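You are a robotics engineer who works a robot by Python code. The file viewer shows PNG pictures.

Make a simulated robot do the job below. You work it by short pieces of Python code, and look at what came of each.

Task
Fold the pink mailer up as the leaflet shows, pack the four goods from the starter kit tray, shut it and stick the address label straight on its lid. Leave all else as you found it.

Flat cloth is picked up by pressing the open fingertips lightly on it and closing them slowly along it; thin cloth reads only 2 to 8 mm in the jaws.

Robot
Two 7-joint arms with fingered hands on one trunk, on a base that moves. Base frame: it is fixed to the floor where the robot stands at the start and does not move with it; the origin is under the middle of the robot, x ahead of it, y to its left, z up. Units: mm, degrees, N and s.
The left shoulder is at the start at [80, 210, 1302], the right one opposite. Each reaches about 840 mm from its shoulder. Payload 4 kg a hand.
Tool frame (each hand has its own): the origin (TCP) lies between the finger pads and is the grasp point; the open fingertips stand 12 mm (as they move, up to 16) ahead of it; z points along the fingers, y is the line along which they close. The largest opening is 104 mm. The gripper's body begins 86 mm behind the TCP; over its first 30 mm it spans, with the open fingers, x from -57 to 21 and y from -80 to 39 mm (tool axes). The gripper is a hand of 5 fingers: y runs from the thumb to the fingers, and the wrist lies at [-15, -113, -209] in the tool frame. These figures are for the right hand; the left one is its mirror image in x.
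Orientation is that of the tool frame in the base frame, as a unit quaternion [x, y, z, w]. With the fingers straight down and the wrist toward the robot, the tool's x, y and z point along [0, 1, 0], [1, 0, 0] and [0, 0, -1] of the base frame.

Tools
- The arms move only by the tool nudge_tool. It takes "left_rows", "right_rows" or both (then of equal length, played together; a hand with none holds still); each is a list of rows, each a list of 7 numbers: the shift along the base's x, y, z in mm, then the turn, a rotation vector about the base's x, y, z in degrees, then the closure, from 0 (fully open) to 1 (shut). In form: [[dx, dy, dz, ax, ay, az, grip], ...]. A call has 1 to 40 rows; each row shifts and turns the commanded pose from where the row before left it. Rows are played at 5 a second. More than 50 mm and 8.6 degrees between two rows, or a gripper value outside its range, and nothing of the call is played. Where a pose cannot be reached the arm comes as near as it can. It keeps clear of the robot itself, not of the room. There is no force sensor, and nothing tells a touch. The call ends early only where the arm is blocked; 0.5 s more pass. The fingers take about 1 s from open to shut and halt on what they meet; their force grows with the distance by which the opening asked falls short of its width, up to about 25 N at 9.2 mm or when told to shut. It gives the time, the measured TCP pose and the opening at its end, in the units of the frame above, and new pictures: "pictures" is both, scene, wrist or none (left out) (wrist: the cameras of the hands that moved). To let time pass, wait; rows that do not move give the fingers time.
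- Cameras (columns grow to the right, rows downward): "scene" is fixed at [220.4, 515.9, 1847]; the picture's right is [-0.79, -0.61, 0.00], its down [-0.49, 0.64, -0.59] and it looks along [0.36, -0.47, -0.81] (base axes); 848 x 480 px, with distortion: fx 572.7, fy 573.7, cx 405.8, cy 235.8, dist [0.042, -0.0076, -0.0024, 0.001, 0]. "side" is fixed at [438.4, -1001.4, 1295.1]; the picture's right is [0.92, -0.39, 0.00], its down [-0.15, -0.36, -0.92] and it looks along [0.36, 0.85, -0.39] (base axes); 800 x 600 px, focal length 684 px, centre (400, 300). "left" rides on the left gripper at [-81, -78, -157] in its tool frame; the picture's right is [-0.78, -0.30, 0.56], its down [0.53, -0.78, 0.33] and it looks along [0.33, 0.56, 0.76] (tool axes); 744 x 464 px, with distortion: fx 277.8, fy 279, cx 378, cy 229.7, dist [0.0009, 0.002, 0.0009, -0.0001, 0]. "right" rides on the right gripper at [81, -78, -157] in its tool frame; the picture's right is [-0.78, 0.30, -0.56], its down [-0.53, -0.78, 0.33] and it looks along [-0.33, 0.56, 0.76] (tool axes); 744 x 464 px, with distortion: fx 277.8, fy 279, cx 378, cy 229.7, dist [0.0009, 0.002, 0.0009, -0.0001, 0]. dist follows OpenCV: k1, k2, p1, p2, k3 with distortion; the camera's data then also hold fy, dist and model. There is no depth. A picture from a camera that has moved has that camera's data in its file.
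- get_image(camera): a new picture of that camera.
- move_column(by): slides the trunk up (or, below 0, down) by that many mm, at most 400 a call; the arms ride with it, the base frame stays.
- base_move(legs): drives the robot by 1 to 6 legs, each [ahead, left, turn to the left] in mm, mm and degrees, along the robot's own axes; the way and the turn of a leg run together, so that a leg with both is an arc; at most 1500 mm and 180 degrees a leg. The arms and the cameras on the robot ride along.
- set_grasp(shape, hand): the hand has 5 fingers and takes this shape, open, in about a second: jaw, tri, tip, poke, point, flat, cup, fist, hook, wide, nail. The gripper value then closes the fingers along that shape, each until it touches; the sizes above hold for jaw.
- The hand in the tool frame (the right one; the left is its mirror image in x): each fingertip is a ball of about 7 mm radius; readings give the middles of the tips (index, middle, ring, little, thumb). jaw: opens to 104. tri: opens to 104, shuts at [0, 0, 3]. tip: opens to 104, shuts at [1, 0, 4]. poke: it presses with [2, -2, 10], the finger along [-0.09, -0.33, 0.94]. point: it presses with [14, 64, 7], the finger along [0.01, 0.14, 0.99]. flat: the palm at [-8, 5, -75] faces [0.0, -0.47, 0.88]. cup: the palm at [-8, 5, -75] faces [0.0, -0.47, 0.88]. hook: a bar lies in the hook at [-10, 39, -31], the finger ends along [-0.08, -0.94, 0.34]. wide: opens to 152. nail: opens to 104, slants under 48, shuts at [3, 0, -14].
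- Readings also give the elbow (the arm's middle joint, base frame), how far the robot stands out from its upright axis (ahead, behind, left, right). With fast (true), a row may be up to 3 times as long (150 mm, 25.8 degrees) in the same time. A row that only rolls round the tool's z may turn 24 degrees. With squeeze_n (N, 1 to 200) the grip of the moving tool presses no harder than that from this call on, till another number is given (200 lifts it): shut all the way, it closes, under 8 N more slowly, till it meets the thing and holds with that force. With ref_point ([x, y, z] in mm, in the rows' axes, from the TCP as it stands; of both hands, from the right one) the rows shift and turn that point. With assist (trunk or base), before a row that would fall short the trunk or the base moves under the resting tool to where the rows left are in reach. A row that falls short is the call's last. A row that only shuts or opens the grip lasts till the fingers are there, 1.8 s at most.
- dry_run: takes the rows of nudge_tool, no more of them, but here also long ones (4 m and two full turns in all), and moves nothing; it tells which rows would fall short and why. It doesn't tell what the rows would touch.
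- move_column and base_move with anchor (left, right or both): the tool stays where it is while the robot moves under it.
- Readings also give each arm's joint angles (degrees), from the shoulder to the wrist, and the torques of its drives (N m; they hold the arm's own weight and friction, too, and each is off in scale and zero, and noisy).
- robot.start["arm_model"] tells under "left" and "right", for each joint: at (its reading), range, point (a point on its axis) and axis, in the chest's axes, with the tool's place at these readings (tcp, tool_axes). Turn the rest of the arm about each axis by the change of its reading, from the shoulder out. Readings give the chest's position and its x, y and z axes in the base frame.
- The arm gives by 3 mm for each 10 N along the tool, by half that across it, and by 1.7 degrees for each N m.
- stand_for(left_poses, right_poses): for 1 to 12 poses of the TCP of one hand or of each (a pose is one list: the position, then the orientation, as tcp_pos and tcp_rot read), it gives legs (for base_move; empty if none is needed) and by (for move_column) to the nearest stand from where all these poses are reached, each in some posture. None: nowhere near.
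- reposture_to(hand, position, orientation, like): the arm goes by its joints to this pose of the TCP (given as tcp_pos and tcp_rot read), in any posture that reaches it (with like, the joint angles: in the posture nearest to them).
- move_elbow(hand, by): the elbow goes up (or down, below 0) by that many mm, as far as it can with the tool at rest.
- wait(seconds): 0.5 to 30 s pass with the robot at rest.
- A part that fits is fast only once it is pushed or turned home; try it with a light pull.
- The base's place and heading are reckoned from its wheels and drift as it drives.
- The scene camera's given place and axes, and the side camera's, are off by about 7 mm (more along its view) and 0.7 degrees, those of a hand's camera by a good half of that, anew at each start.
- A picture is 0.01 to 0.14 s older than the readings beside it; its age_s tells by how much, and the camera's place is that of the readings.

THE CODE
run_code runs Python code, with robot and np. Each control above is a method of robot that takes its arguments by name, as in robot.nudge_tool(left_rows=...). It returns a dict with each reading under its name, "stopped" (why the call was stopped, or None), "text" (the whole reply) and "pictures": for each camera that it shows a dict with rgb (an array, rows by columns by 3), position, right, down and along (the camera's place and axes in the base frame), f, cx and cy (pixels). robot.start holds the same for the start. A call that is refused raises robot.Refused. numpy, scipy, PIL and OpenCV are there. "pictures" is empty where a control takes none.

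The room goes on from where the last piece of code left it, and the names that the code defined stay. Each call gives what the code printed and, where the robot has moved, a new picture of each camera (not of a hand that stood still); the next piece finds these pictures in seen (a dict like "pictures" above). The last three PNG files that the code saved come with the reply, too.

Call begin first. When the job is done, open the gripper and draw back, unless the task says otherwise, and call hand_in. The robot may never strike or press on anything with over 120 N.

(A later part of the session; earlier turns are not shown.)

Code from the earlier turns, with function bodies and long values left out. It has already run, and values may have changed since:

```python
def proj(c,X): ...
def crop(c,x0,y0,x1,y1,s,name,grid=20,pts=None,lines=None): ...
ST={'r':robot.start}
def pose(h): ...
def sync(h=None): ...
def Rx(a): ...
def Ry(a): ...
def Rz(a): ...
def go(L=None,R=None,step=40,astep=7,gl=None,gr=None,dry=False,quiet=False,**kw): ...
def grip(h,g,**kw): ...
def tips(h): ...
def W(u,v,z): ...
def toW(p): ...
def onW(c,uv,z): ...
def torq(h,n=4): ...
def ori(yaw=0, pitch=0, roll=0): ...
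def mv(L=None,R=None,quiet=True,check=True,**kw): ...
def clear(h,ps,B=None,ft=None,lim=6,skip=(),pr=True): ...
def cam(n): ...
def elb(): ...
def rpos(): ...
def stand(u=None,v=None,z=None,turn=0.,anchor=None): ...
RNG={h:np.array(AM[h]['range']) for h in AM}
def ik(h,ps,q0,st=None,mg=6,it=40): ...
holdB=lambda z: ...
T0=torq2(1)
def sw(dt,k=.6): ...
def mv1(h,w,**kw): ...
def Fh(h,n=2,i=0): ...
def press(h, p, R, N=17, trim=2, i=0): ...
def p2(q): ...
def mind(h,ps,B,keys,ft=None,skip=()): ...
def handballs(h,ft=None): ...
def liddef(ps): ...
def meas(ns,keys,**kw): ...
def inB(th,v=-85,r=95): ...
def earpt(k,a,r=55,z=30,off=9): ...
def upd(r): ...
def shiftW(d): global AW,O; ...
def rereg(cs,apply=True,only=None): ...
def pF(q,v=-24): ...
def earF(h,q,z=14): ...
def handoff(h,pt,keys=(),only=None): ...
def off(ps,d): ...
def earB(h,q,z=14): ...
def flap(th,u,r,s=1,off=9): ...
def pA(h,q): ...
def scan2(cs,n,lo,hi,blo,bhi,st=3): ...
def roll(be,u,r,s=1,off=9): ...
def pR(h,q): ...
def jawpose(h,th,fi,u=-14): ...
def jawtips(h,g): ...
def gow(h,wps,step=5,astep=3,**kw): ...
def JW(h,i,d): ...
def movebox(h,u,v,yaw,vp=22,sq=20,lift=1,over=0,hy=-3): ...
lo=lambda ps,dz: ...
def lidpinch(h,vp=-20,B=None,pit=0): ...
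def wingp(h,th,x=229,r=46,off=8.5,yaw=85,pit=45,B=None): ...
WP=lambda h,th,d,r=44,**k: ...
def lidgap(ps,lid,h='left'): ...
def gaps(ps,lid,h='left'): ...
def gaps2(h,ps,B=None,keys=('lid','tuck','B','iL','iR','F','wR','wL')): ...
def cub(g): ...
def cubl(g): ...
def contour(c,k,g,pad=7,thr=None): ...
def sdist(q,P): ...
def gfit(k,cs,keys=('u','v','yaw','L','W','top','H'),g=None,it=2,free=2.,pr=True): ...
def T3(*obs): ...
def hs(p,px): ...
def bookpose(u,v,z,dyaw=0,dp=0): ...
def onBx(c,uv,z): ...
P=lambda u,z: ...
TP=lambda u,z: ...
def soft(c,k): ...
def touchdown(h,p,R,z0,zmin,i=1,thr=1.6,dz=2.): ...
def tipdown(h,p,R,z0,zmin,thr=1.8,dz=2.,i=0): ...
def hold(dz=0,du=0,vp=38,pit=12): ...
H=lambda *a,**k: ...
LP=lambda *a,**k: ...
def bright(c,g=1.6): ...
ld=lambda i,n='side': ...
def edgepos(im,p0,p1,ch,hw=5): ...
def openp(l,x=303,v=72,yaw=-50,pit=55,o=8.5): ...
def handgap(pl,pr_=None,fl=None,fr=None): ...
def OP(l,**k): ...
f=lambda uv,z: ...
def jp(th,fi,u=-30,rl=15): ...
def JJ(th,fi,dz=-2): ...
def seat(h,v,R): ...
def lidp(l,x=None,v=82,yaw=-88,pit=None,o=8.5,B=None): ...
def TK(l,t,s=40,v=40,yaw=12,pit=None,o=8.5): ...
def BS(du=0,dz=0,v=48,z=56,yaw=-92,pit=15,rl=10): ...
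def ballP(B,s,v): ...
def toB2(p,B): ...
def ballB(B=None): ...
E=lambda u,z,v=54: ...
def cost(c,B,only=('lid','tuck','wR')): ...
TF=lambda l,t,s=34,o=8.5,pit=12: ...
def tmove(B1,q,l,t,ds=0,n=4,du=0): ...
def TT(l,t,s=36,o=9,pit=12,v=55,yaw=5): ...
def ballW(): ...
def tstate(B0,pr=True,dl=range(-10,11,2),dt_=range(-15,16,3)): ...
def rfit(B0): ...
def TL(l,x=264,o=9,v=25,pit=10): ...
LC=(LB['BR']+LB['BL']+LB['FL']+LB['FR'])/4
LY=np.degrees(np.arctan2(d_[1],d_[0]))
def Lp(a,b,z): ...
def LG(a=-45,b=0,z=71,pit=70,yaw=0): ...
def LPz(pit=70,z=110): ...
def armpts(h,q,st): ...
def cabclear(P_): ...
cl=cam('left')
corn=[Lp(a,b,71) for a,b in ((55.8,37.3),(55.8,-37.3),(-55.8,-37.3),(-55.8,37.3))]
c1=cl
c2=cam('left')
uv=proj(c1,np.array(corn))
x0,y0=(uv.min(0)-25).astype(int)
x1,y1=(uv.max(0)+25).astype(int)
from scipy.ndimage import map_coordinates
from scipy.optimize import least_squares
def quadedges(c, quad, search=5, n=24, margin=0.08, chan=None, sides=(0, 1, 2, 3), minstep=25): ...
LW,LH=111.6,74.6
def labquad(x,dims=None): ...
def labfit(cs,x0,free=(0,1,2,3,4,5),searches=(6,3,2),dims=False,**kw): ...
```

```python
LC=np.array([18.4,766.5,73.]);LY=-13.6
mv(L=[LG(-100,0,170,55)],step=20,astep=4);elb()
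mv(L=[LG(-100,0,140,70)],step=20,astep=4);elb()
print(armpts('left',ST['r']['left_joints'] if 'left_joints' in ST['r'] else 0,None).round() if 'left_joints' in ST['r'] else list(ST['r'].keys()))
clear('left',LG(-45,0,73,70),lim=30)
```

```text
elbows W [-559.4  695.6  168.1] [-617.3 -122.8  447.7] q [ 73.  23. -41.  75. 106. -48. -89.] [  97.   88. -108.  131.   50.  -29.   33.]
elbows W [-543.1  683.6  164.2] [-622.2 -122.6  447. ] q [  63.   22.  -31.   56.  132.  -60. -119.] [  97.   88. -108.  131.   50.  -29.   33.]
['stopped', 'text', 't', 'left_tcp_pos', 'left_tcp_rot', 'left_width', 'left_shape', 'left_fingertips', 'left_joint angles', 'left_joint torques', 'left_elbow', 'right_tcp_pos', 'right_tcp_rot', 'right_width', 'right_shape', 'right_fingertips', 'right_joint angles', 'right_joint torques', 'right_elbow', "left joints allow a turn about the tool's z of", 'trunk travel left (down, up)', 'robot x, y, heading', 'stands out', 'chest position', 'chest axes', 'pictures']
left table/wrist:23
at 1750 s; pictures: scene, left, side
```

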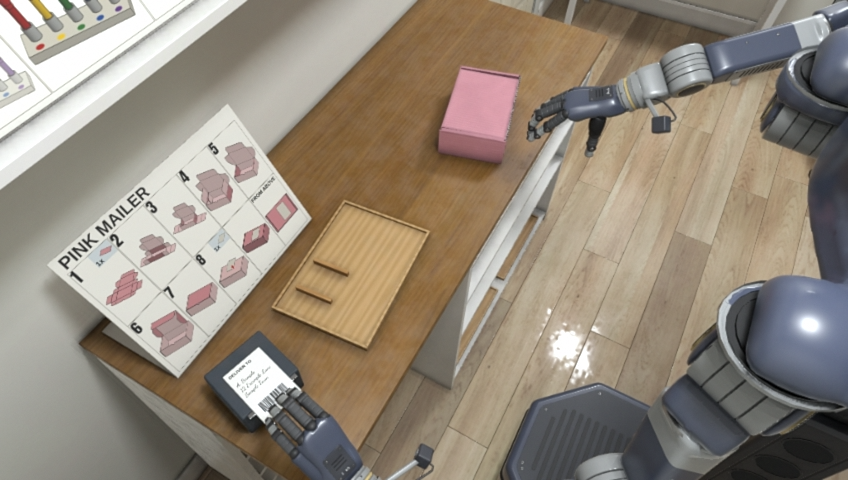

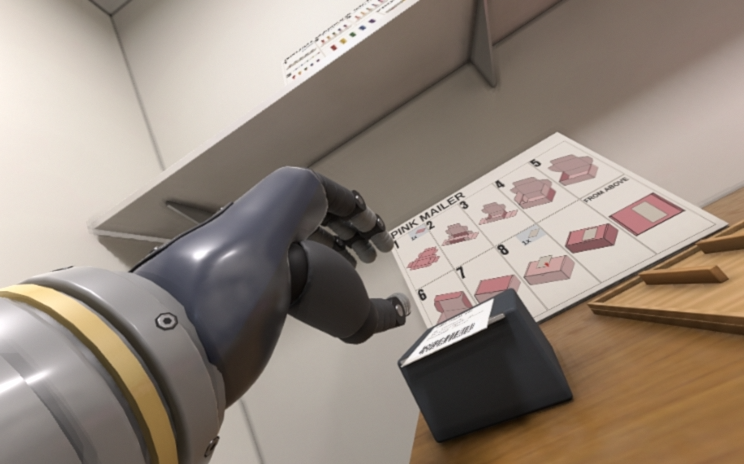

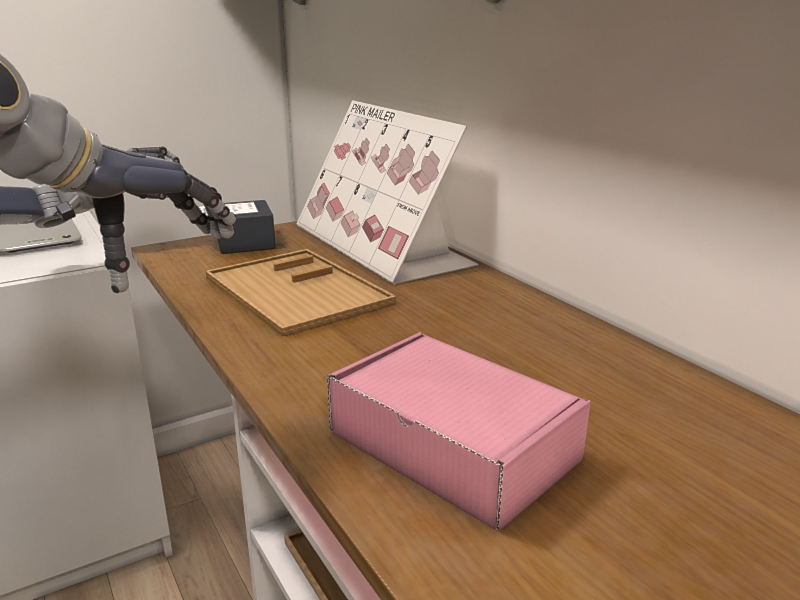

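```python
print(RNG['left'])
mv(R=(W(-260,160,400),ori(20,25)))
q=ST['r']['left_joint angles'];print(armpts('left',q,None).round())
for ps in (LG(-100,0,73,70),LG(-45,0,73,70),LG(-45,0,73,75)):
    qq,e,el=ik('left',ps,q);print(qq.round(),round(e,1),el.round(),cabclear(armpts('left',qq,None)))
    qq,e,el=ik('left',ps,[77,37,-93,45,14,60,28]);print('   alt',qq.round(),round(e,1),el.round(),cabclear(armpts('left',qq,None)))
s=cam('side');crop(s,0,130,320,330,4,'a.png')
```

```text
[[-107.  107.]
 [ -66.  124.]
 [-147.  147.]
 [   2.  147.]
 [-164.  164.]
 [-115.  115.]
 [-172.  172.]]
[[-575.  593.  521.]
 [-575.  593.  451.]
 [-561.  623.  367.]
 [-545.  684.  166.]
 [-464.  740.  160.]
 [-308.  860.  107.]
 [-243.  844.  127.]]
[  57.   26.  -30.   35.  141.  -69. -133.] 0.0 [-521.  698.  175.] [190.  17.]
   alt [ 71.  39. -90.  35.  16.  66.  31.] 0.1 [-534.  780.  220.] [147.  17.]
[  45.   35.  -28.   22.  150.  -68. -140.] 0.1 [-473.  712.  195.] [186.  30.]
   alt [ 53.  42. -82.  22.  21.  68.  31.] 0.1 [-474.  766.  227.] [162.  30.]
[  43.   36.  -27.   18.  155.  -73. -143.] 7.2 [-466.  710.  197.] [189.  37.]
   alt [ 50.  41. -78.  18.  22.  73.  29.] 7.3 [-467.  755.  222.] [167.  36.]
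at 1753 s; pictures: scene, right, side, a.png
```

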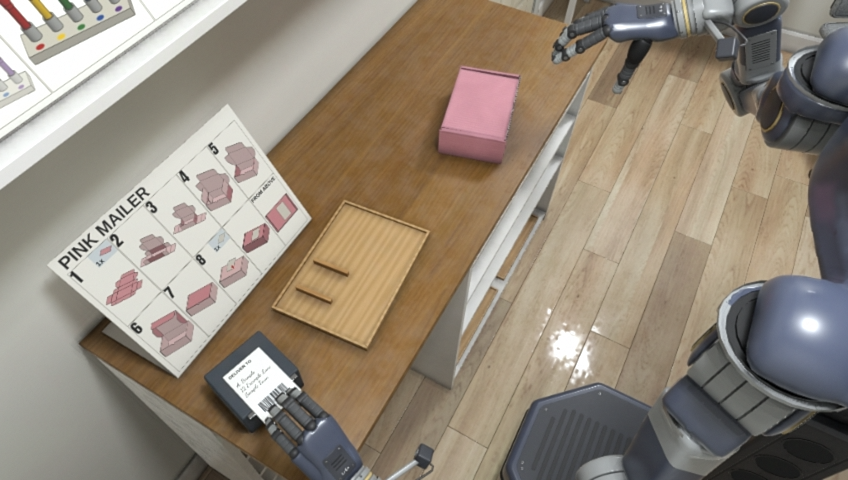

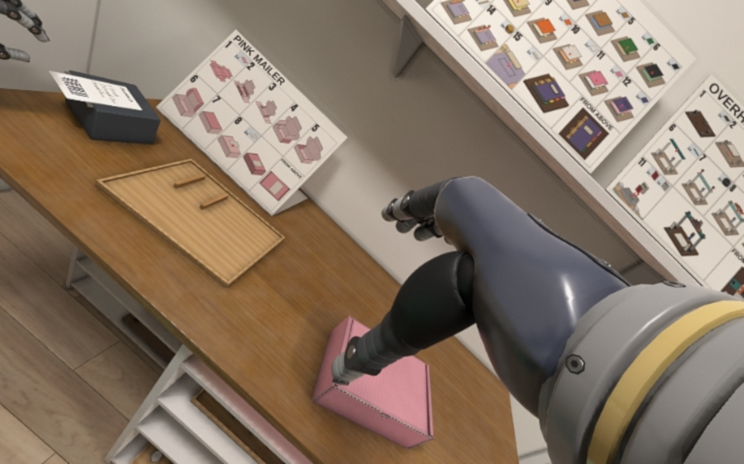

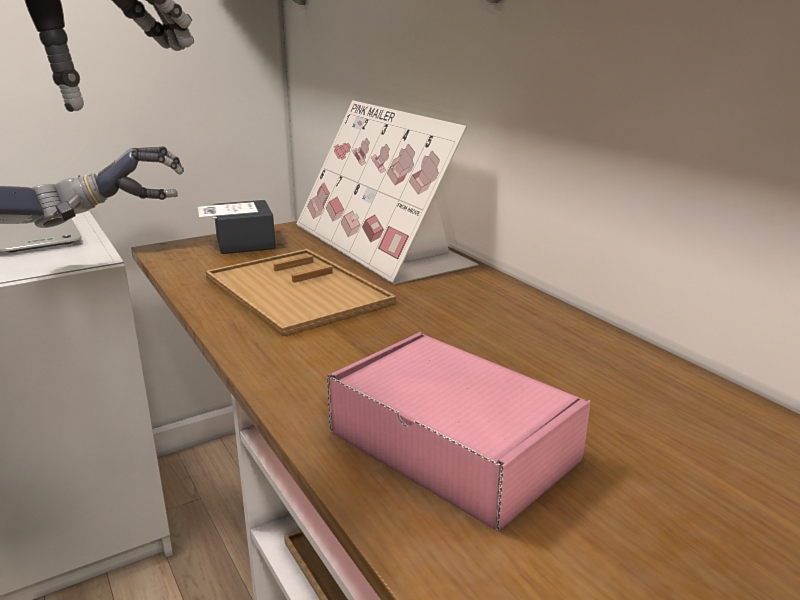

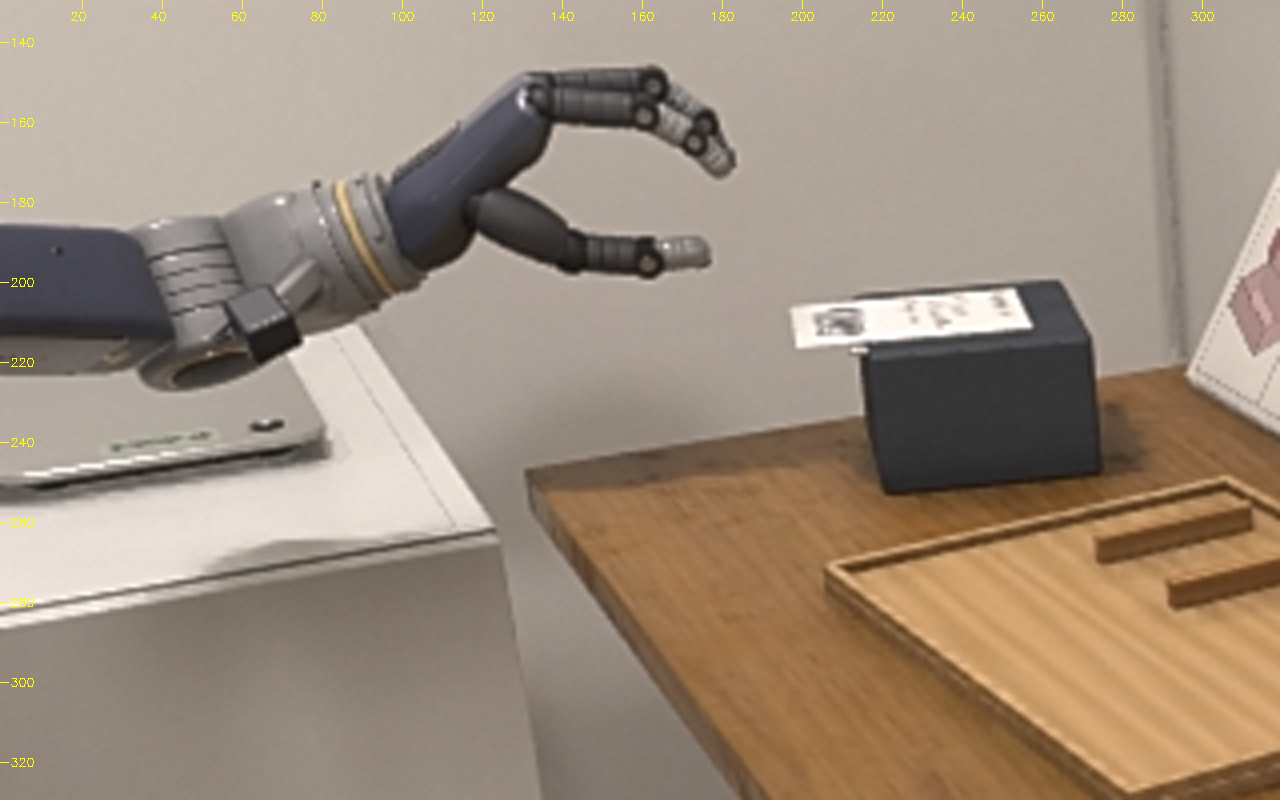

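```python
sc=cam('scene')
print('table corner side',onW(s,(131,247),-3),'scene',onW(sc,(80,343),-3),onW(sc,(290,480),-3))
for z in (-3,30,70,100): print(z,onW(s,(124,262),z),onW(s,(0,283),z))
crop(s,100,500,220,600,6,'a.png')
print(onW(s,(171,541),-840.5+45),onW(s,(171,556),-840.5),onW(s,(0,590),-840.5+45))
print(proj(s,np.array([W(-184,930,70),W(-184,930,-800),W(-184,930,-840),W(-400,930,70)])))
```

```text
table corner side [-154.7  852.9   -3. ] scene [388.  844.7  -3. ] [-88.  853.8  -3. ]
-3 [-185.3  768.8   -3. ] [-390.4  770.8   -3. ]
30 [-200.4  671.    30. ] [-390.   672.9   30. ]
70 [-218.6  552.4   70. ] [-389.6  554.1   70. ]
100 [-232.3  463.5  100. ] [-389.2  465.   100. ]
[-162.6  912.9 -795.5] [-168.7  912.  -840.5] [-538.3  961.5 -795.5]
[[101.9 204.7]
 [160.8 541.5]
 [163.  553.8]
 [-21.  220.8]]
at 1753 s; pictures: a.png
```

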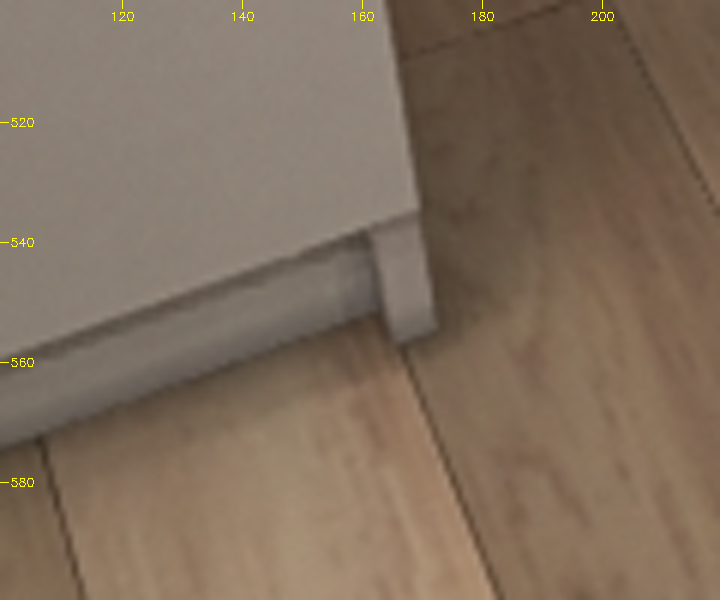

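```python
stand(z=395)
mv(L=[LG(-100,0,73,70)],step=10,astep=4);elb()
mv(L=[LG(-80,0,73,70)],step=10,astep=4);elb()
c3=cam('left');s=cam('side');cr=cam('right')
Q=labquad([LC[0],LC[1],73,LY,0,0])
T=tips('left');print(toW(T).round(1))
a=crop(c3,330,180,530,330,5,'a.png',pts=list(Q)+list(T))
b=crop(s,100,160,290,270,6,'b.png',pts=list(Q)+list(T))
```

```text
stand [-654.1  379.8  396.     0.8]
elbows W [-543.7  681.3  112.3] [-517.3  -83.7  246. ] q [  64.   22.  -32.   53.  134.  -61. -122.] [ 76.  63. -38. 136.  77. -89.  21.]
elbows W [-530.   693.3  116. ] [-517.3  -83.7  246. ] q [  59.   24.  -31.   51.  136.  -60. -124.] [ 76.  63. -38. 136.  77. -89.  21.]
[[-52.9 777.6  95.2]
 [-49.9 793.9  95.1]
 [-48.1 810.7  96.6]
 [-56.  828.5 101.7]
 [-67.9 787.   51.5]]
at 1756 s; pictures: scene, right, left, side, a.png, b.png
```

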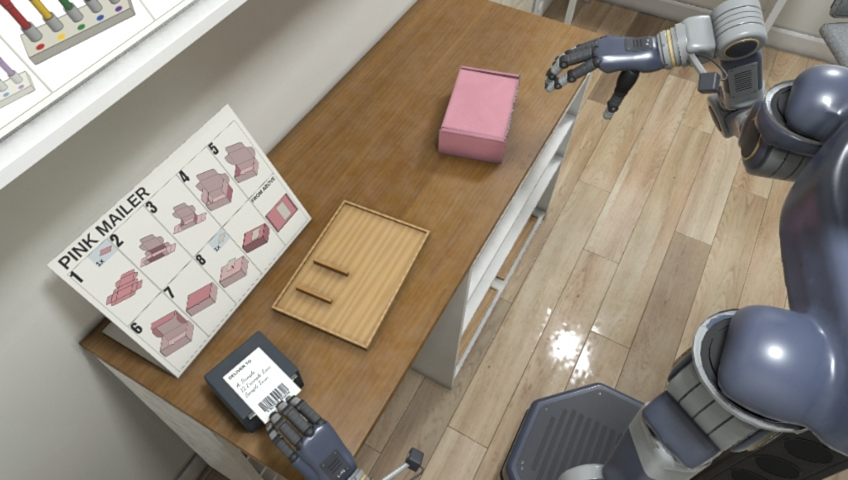

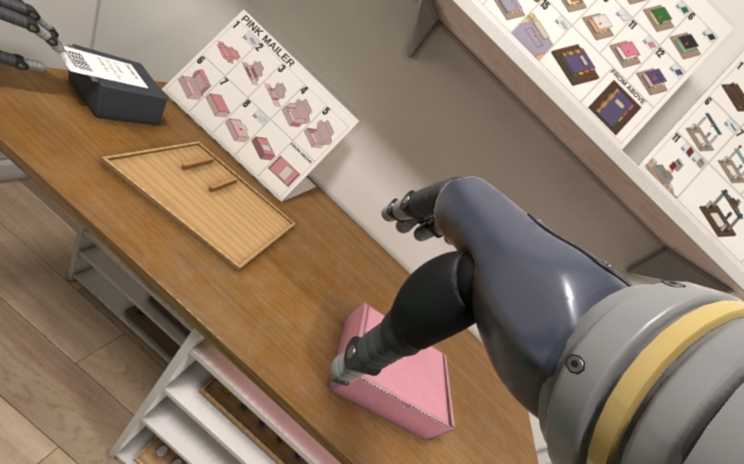

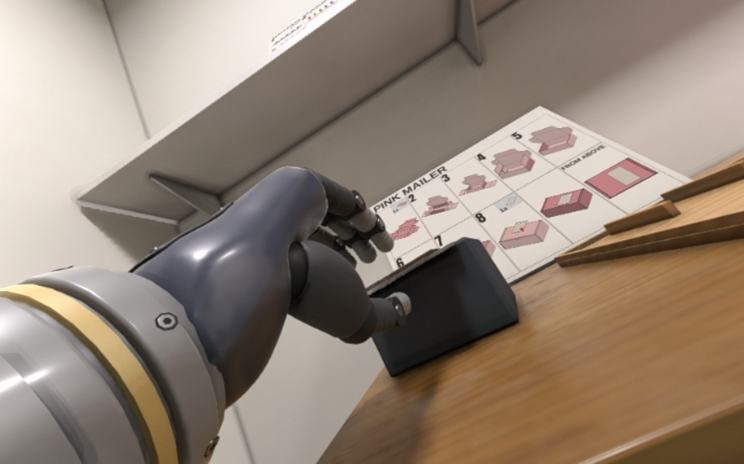

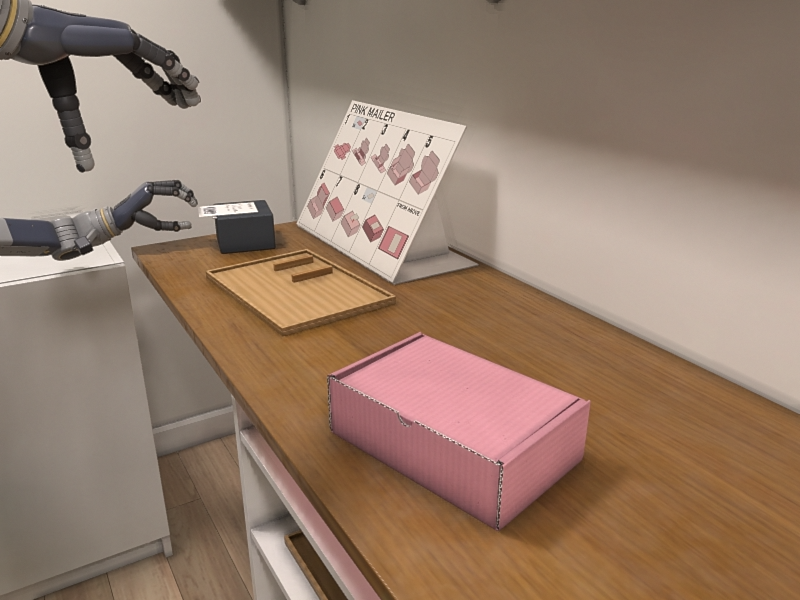

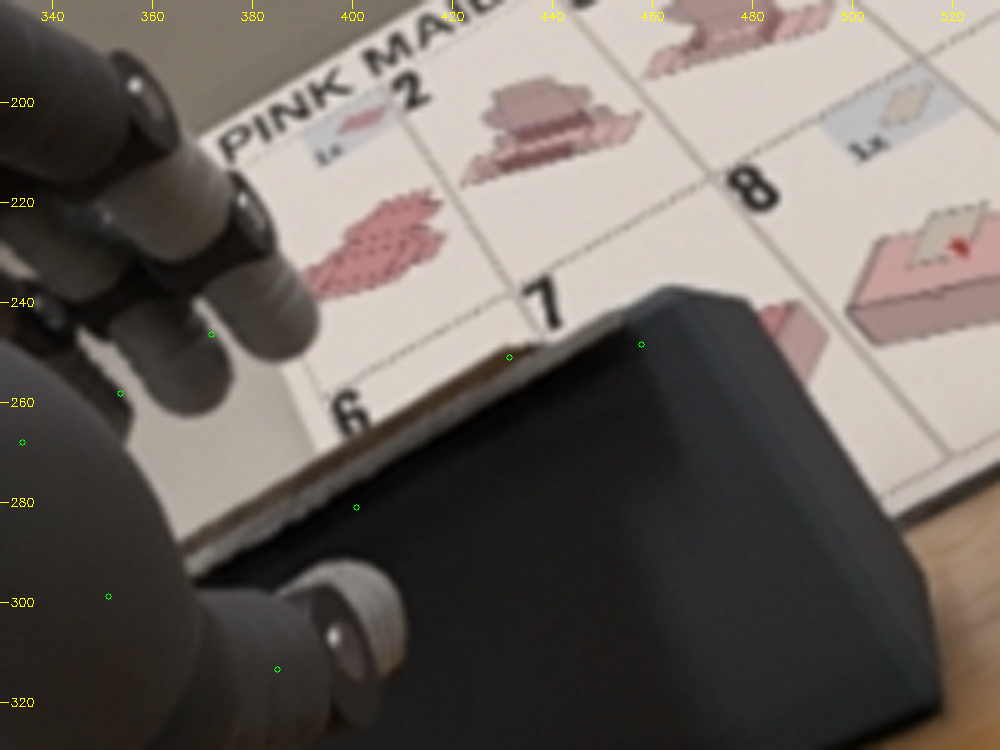

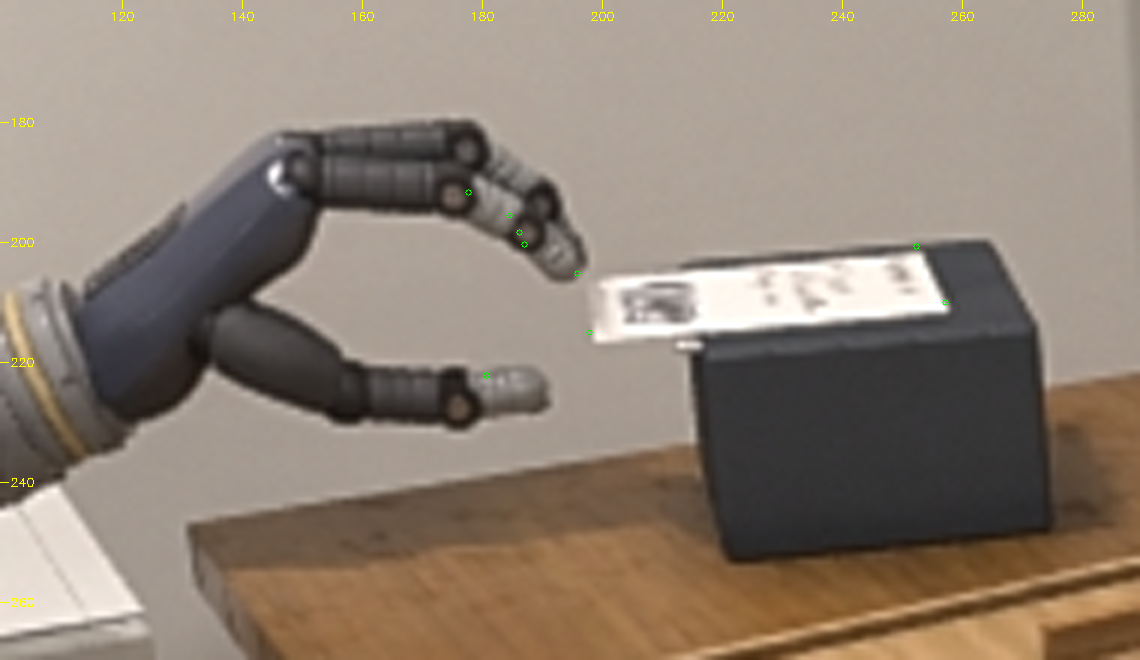

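```python
mv(L=[LG(-60,0,74,70)],step=5)
mv(L=[LG(-48,0,74,70)],step=3)
grip('left',0.82)
def lookL(tag=''):
    global c3,s
    c3=cam('left');s=cam('side');sc=cam('scene')
    a=crop(c3,320,190,520,340,5,'a.png')
    b=crop(s,130,160,290,270,7,'b.png')
    crop(sc,180,310,380,480,5,'c.png')
lookL()
```

```text
left width 16.3 [[-5.9, 15.2, 4.1], [10.7, 16.2, 3.4], [27.7, 17.4, 1.4], [41.7, 18.9, -11.3], [-0.1, -17.5, 2.2]]
at 1760 s; pictures: scene, left, side, a.png, b.png, c.png
```

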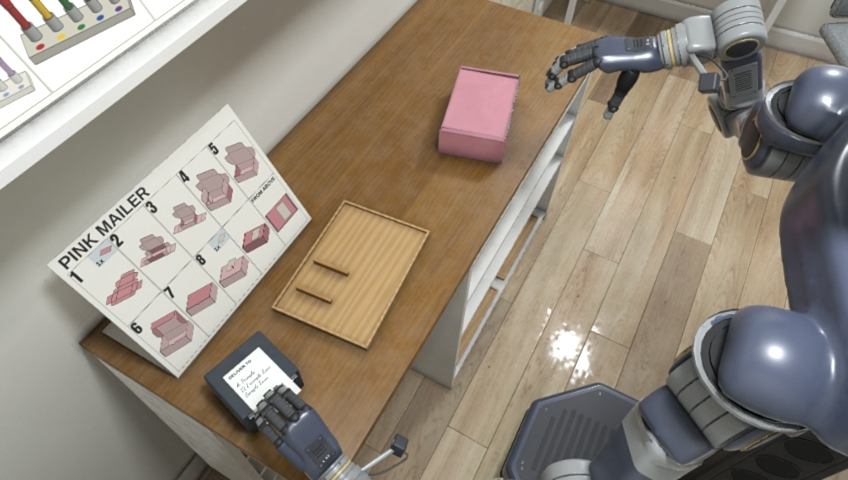

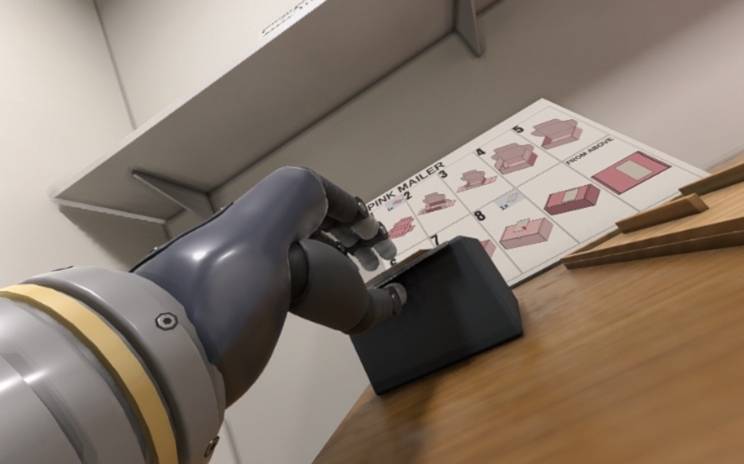

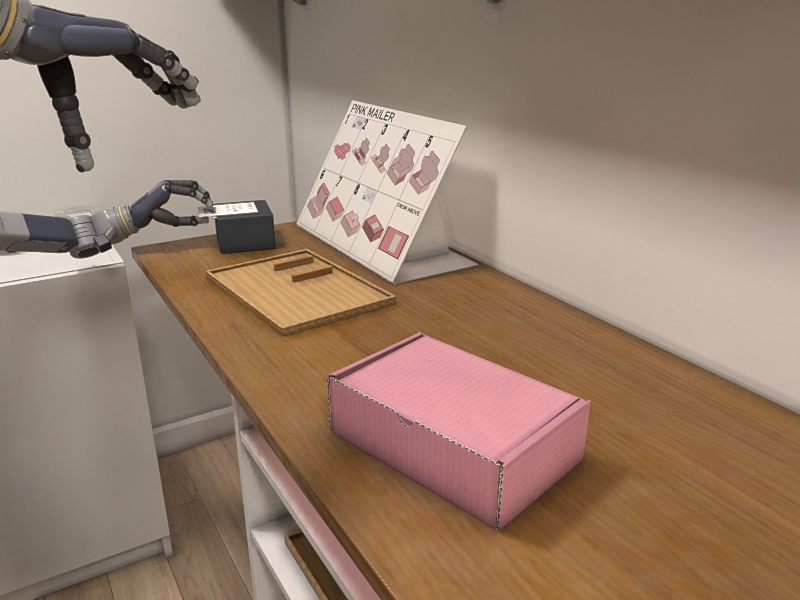

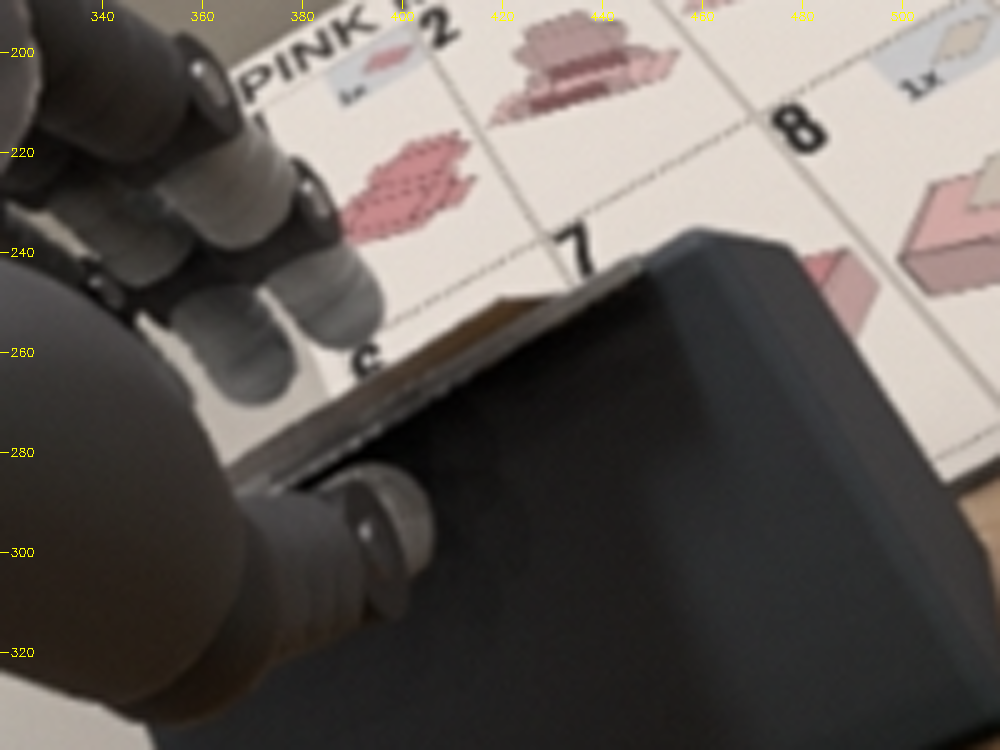

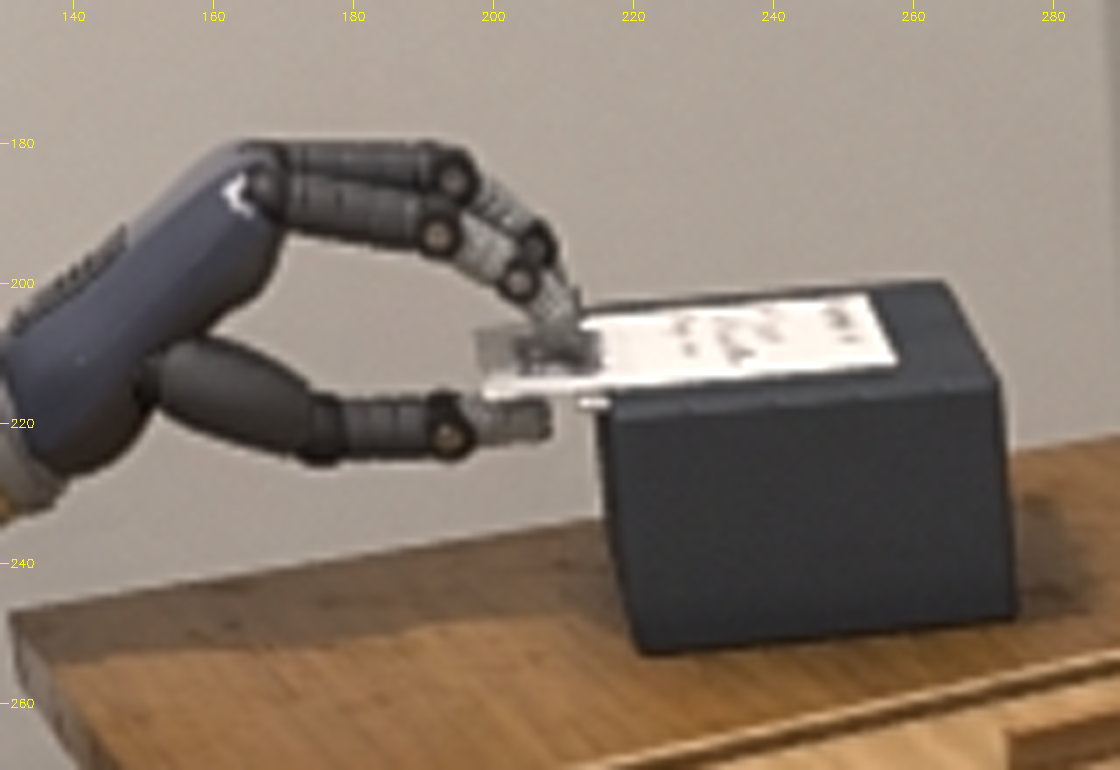

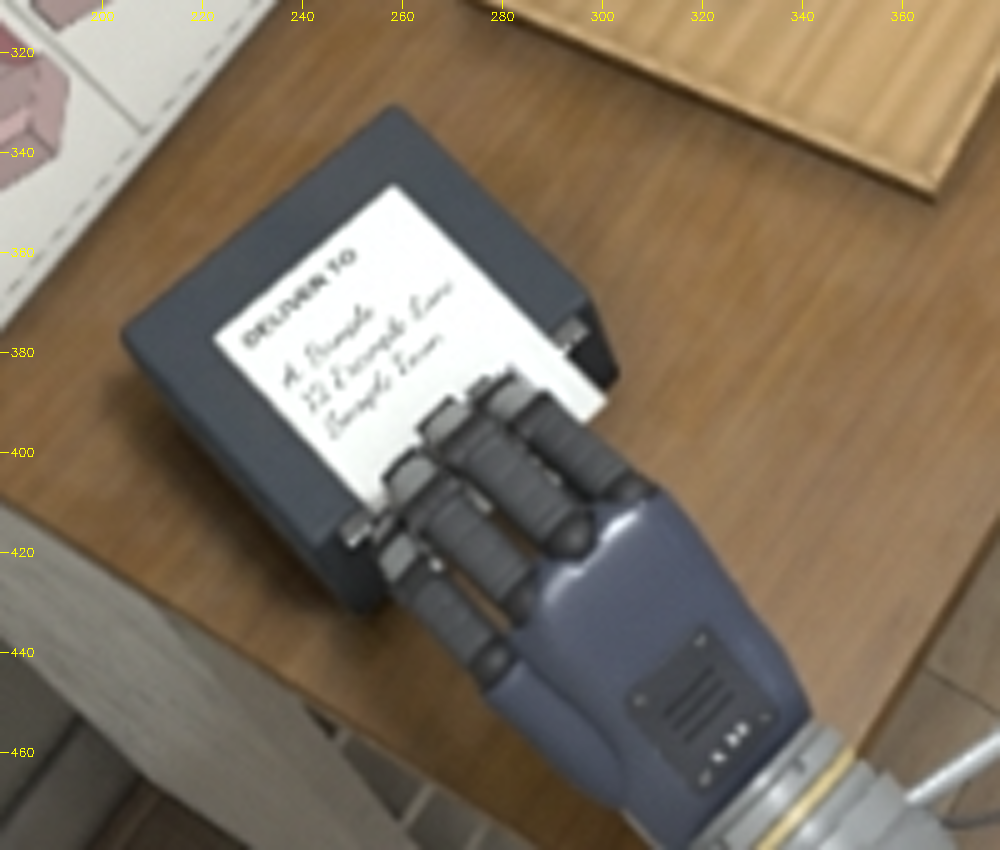

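```python
T0['left']=torq('left',2)
grip('left',0.9,squeeze_n=10)
grip('left',1.0,squeeze_n=10)
upd(robot.wait(seconds=0.6));print(ST['r']['left_width'],ST['r']['left_fingertips'],Fh('left'))
lookL()
```

```text
left width 11.7 [[-6.1, 11.5, 3.2], [11.5, 11.7, 4.2], [28.0, 13.3, 0.7], [42.0, 15.0, -12.3], [0.2, -13.2, 3.8]]
left width 0.1 [[-6.2, 5.3, 4.0], [11.0, 5.7, 4.0], [27.9, 4.8, 0.4], [42.5, 2.4, -11.7], [0.2, -6.8, 3.2]]
0.1 [[-4.8, 4.9, 4.1], [12.0, 5.0, 5.2], [27.0, 4.0, 0.7], [42.5, 2.4, -11.7], [0.2, -6.8, 3.2]] [ 0.2  0.5 -3. ]
at 1764 s; pictures: scene, left, side, a.png, b.png, c.png
```

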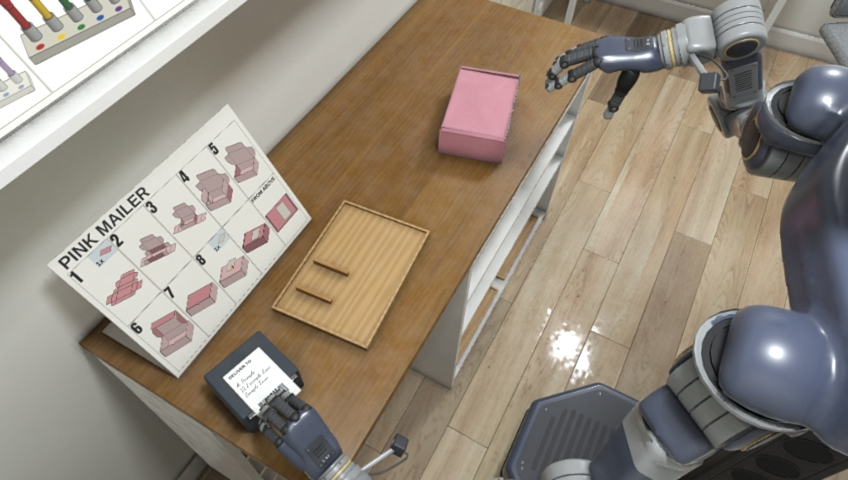

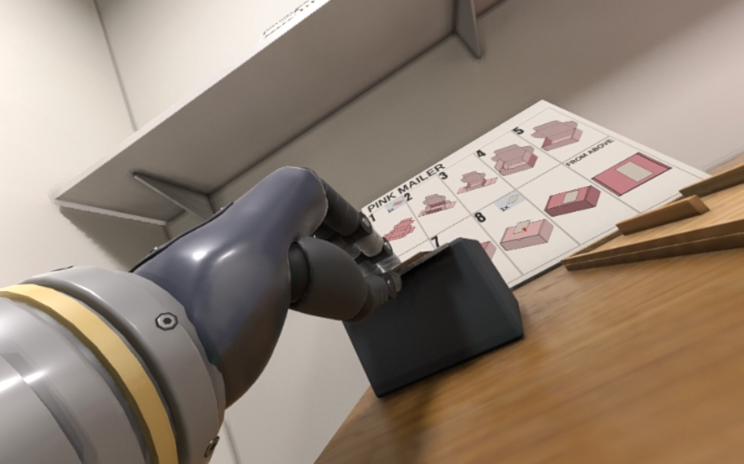

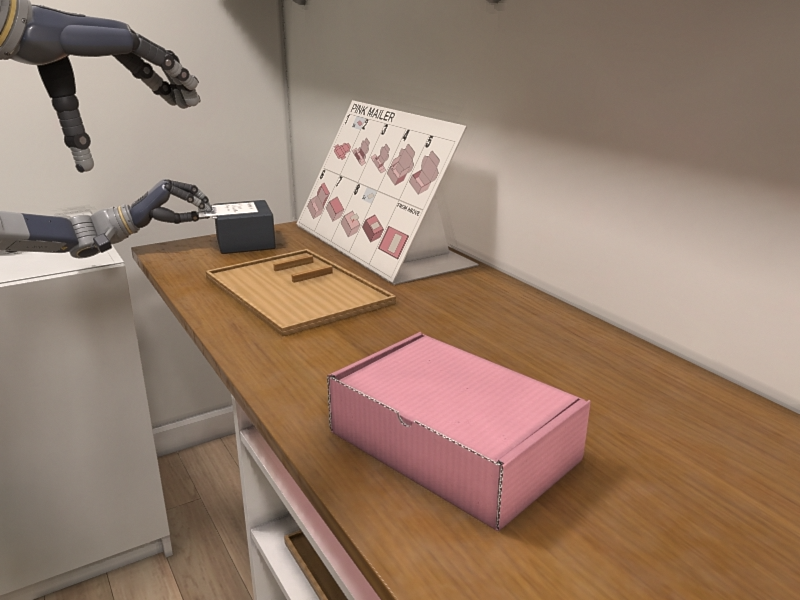

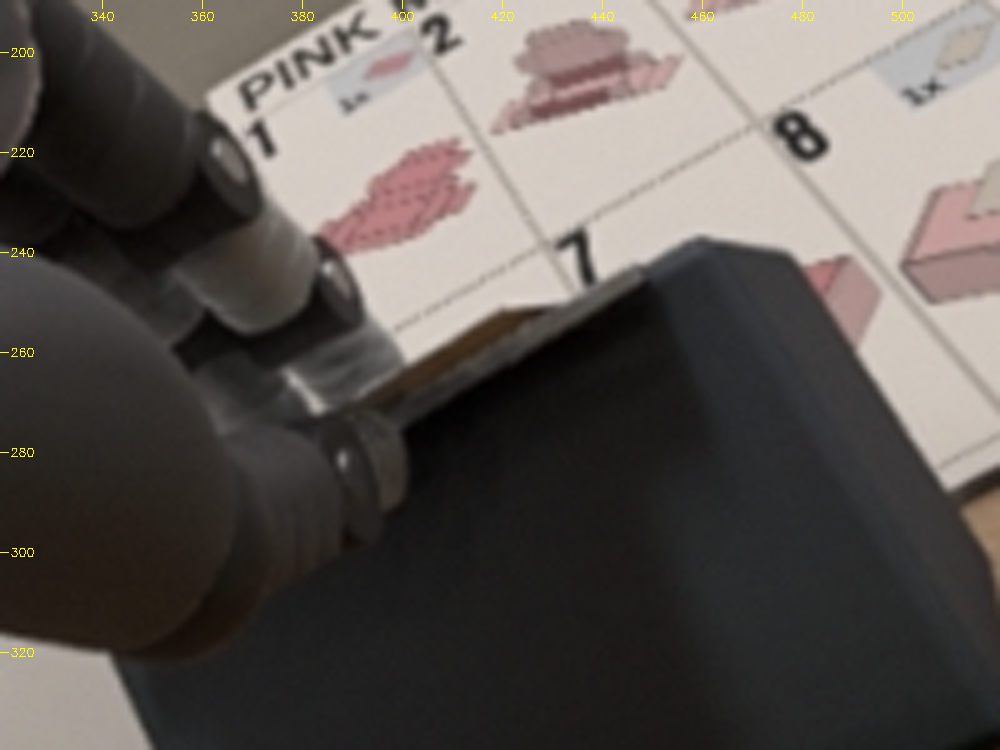

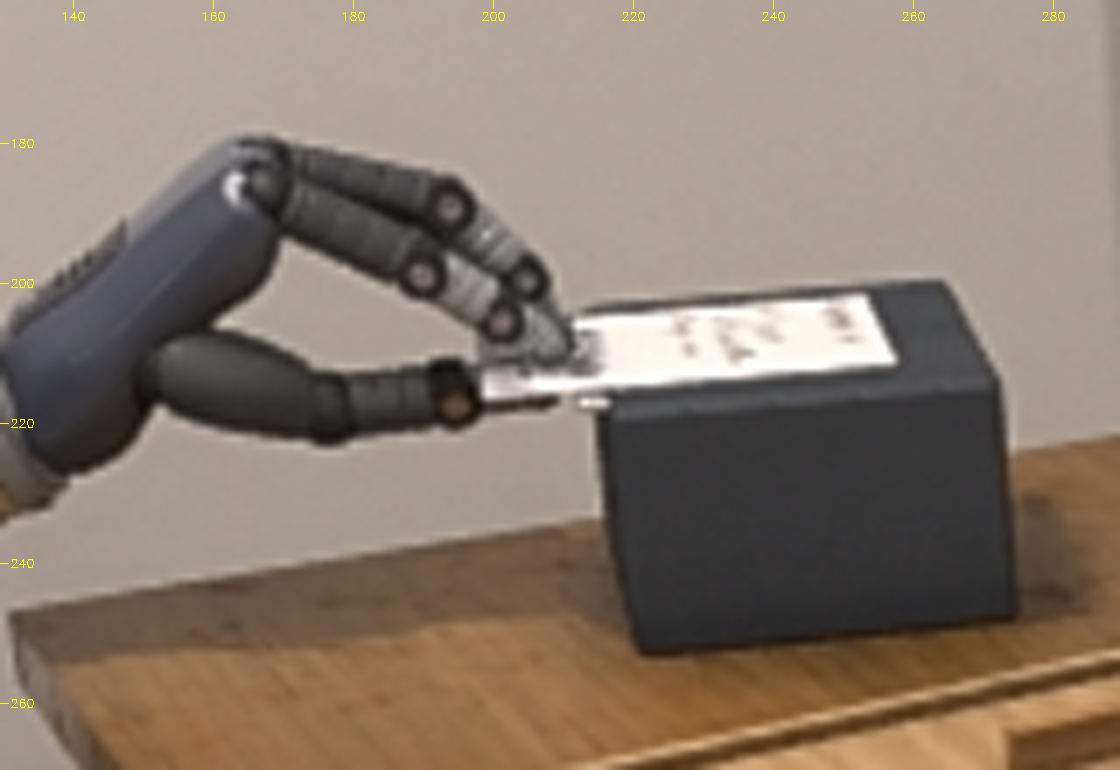

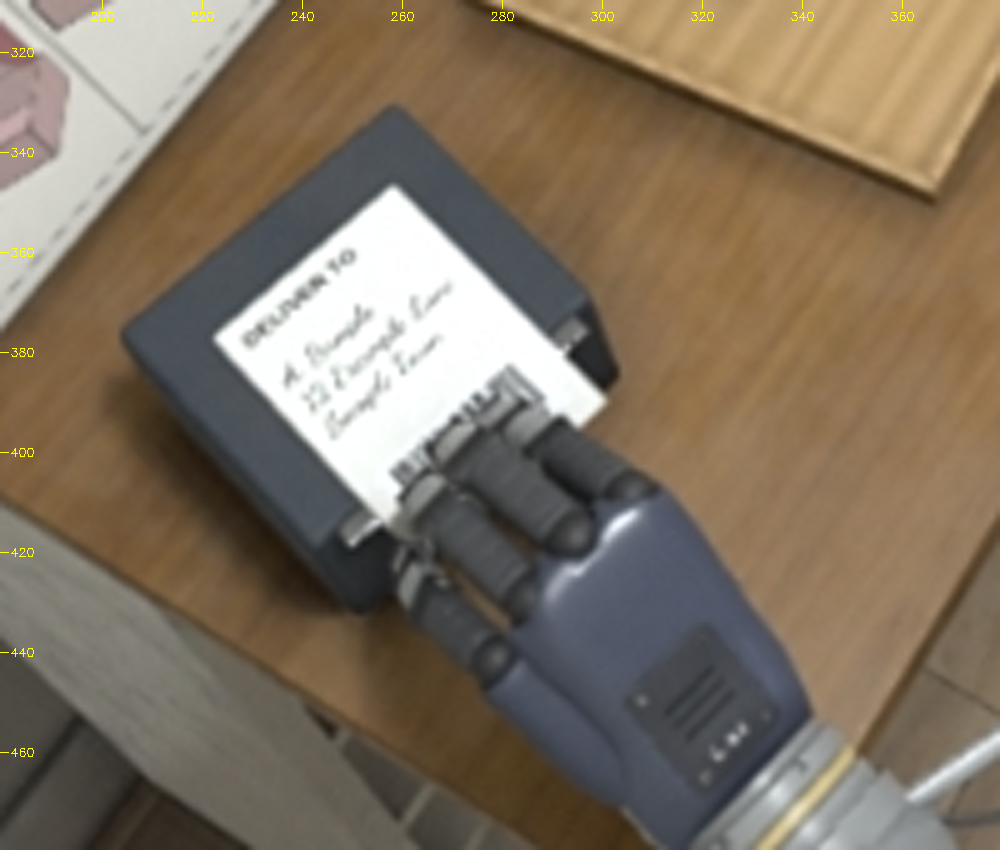

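```python
for z in (76,78,80,83):
    mv(L=[LG(-48,0,z,70)],step=2,check=False)
    F=Fh('left');print(z,F,ST['r']['left_width'],toW(pose('left')[0]).round(1),ST['r']['left_fingertips'])
    if np.linalg.norm(F)>6: break
lookL()
```

```text
76 [-0.   0.2 -0.9] 0.1 [-31.4 779.6  78.5] [[-6.2, 4.4, 4.5], [10.3, 5.5, 4.1], [27.7, 4.5, 0.5], [42.5, 2.4, -11.7], [0.2, -8.1, 3.9]]
78 [-0.4  0.2 -0.7] 0.1 [-31.2 779.4  80.1] [[-6.2, 4.4, 4.5], [12.2, 4.2, 3.4], [26.7, 3.2, -0.2], [42.5, 2.4, -11.7], [0.2, -8.1, 3.9]]
80 [ 0.   0.1 -0.5] 0.1 [-32.3 779.8  82.3] [[-6.2, 4.4, 4.5], [11.5, 4.4, 5.1], [28.1, 2.2, -0.3], [42.5, 2.4, -11.7], [0.2, -8.1, 3.9]]
83 [-0.5  0.1 -0.6] 0.1 [-32.1 778.5  83.8] [[-6.2, 4.4, 4.5], [10.2, 4.1, 4.1], [28.1, 2.2, -0.3], [42.5, 2.4, -11.7], [0.2, -8.1, 3.9]]
at 1771 s; pictures: scene, left, side, a.png, b.png, c.png
```

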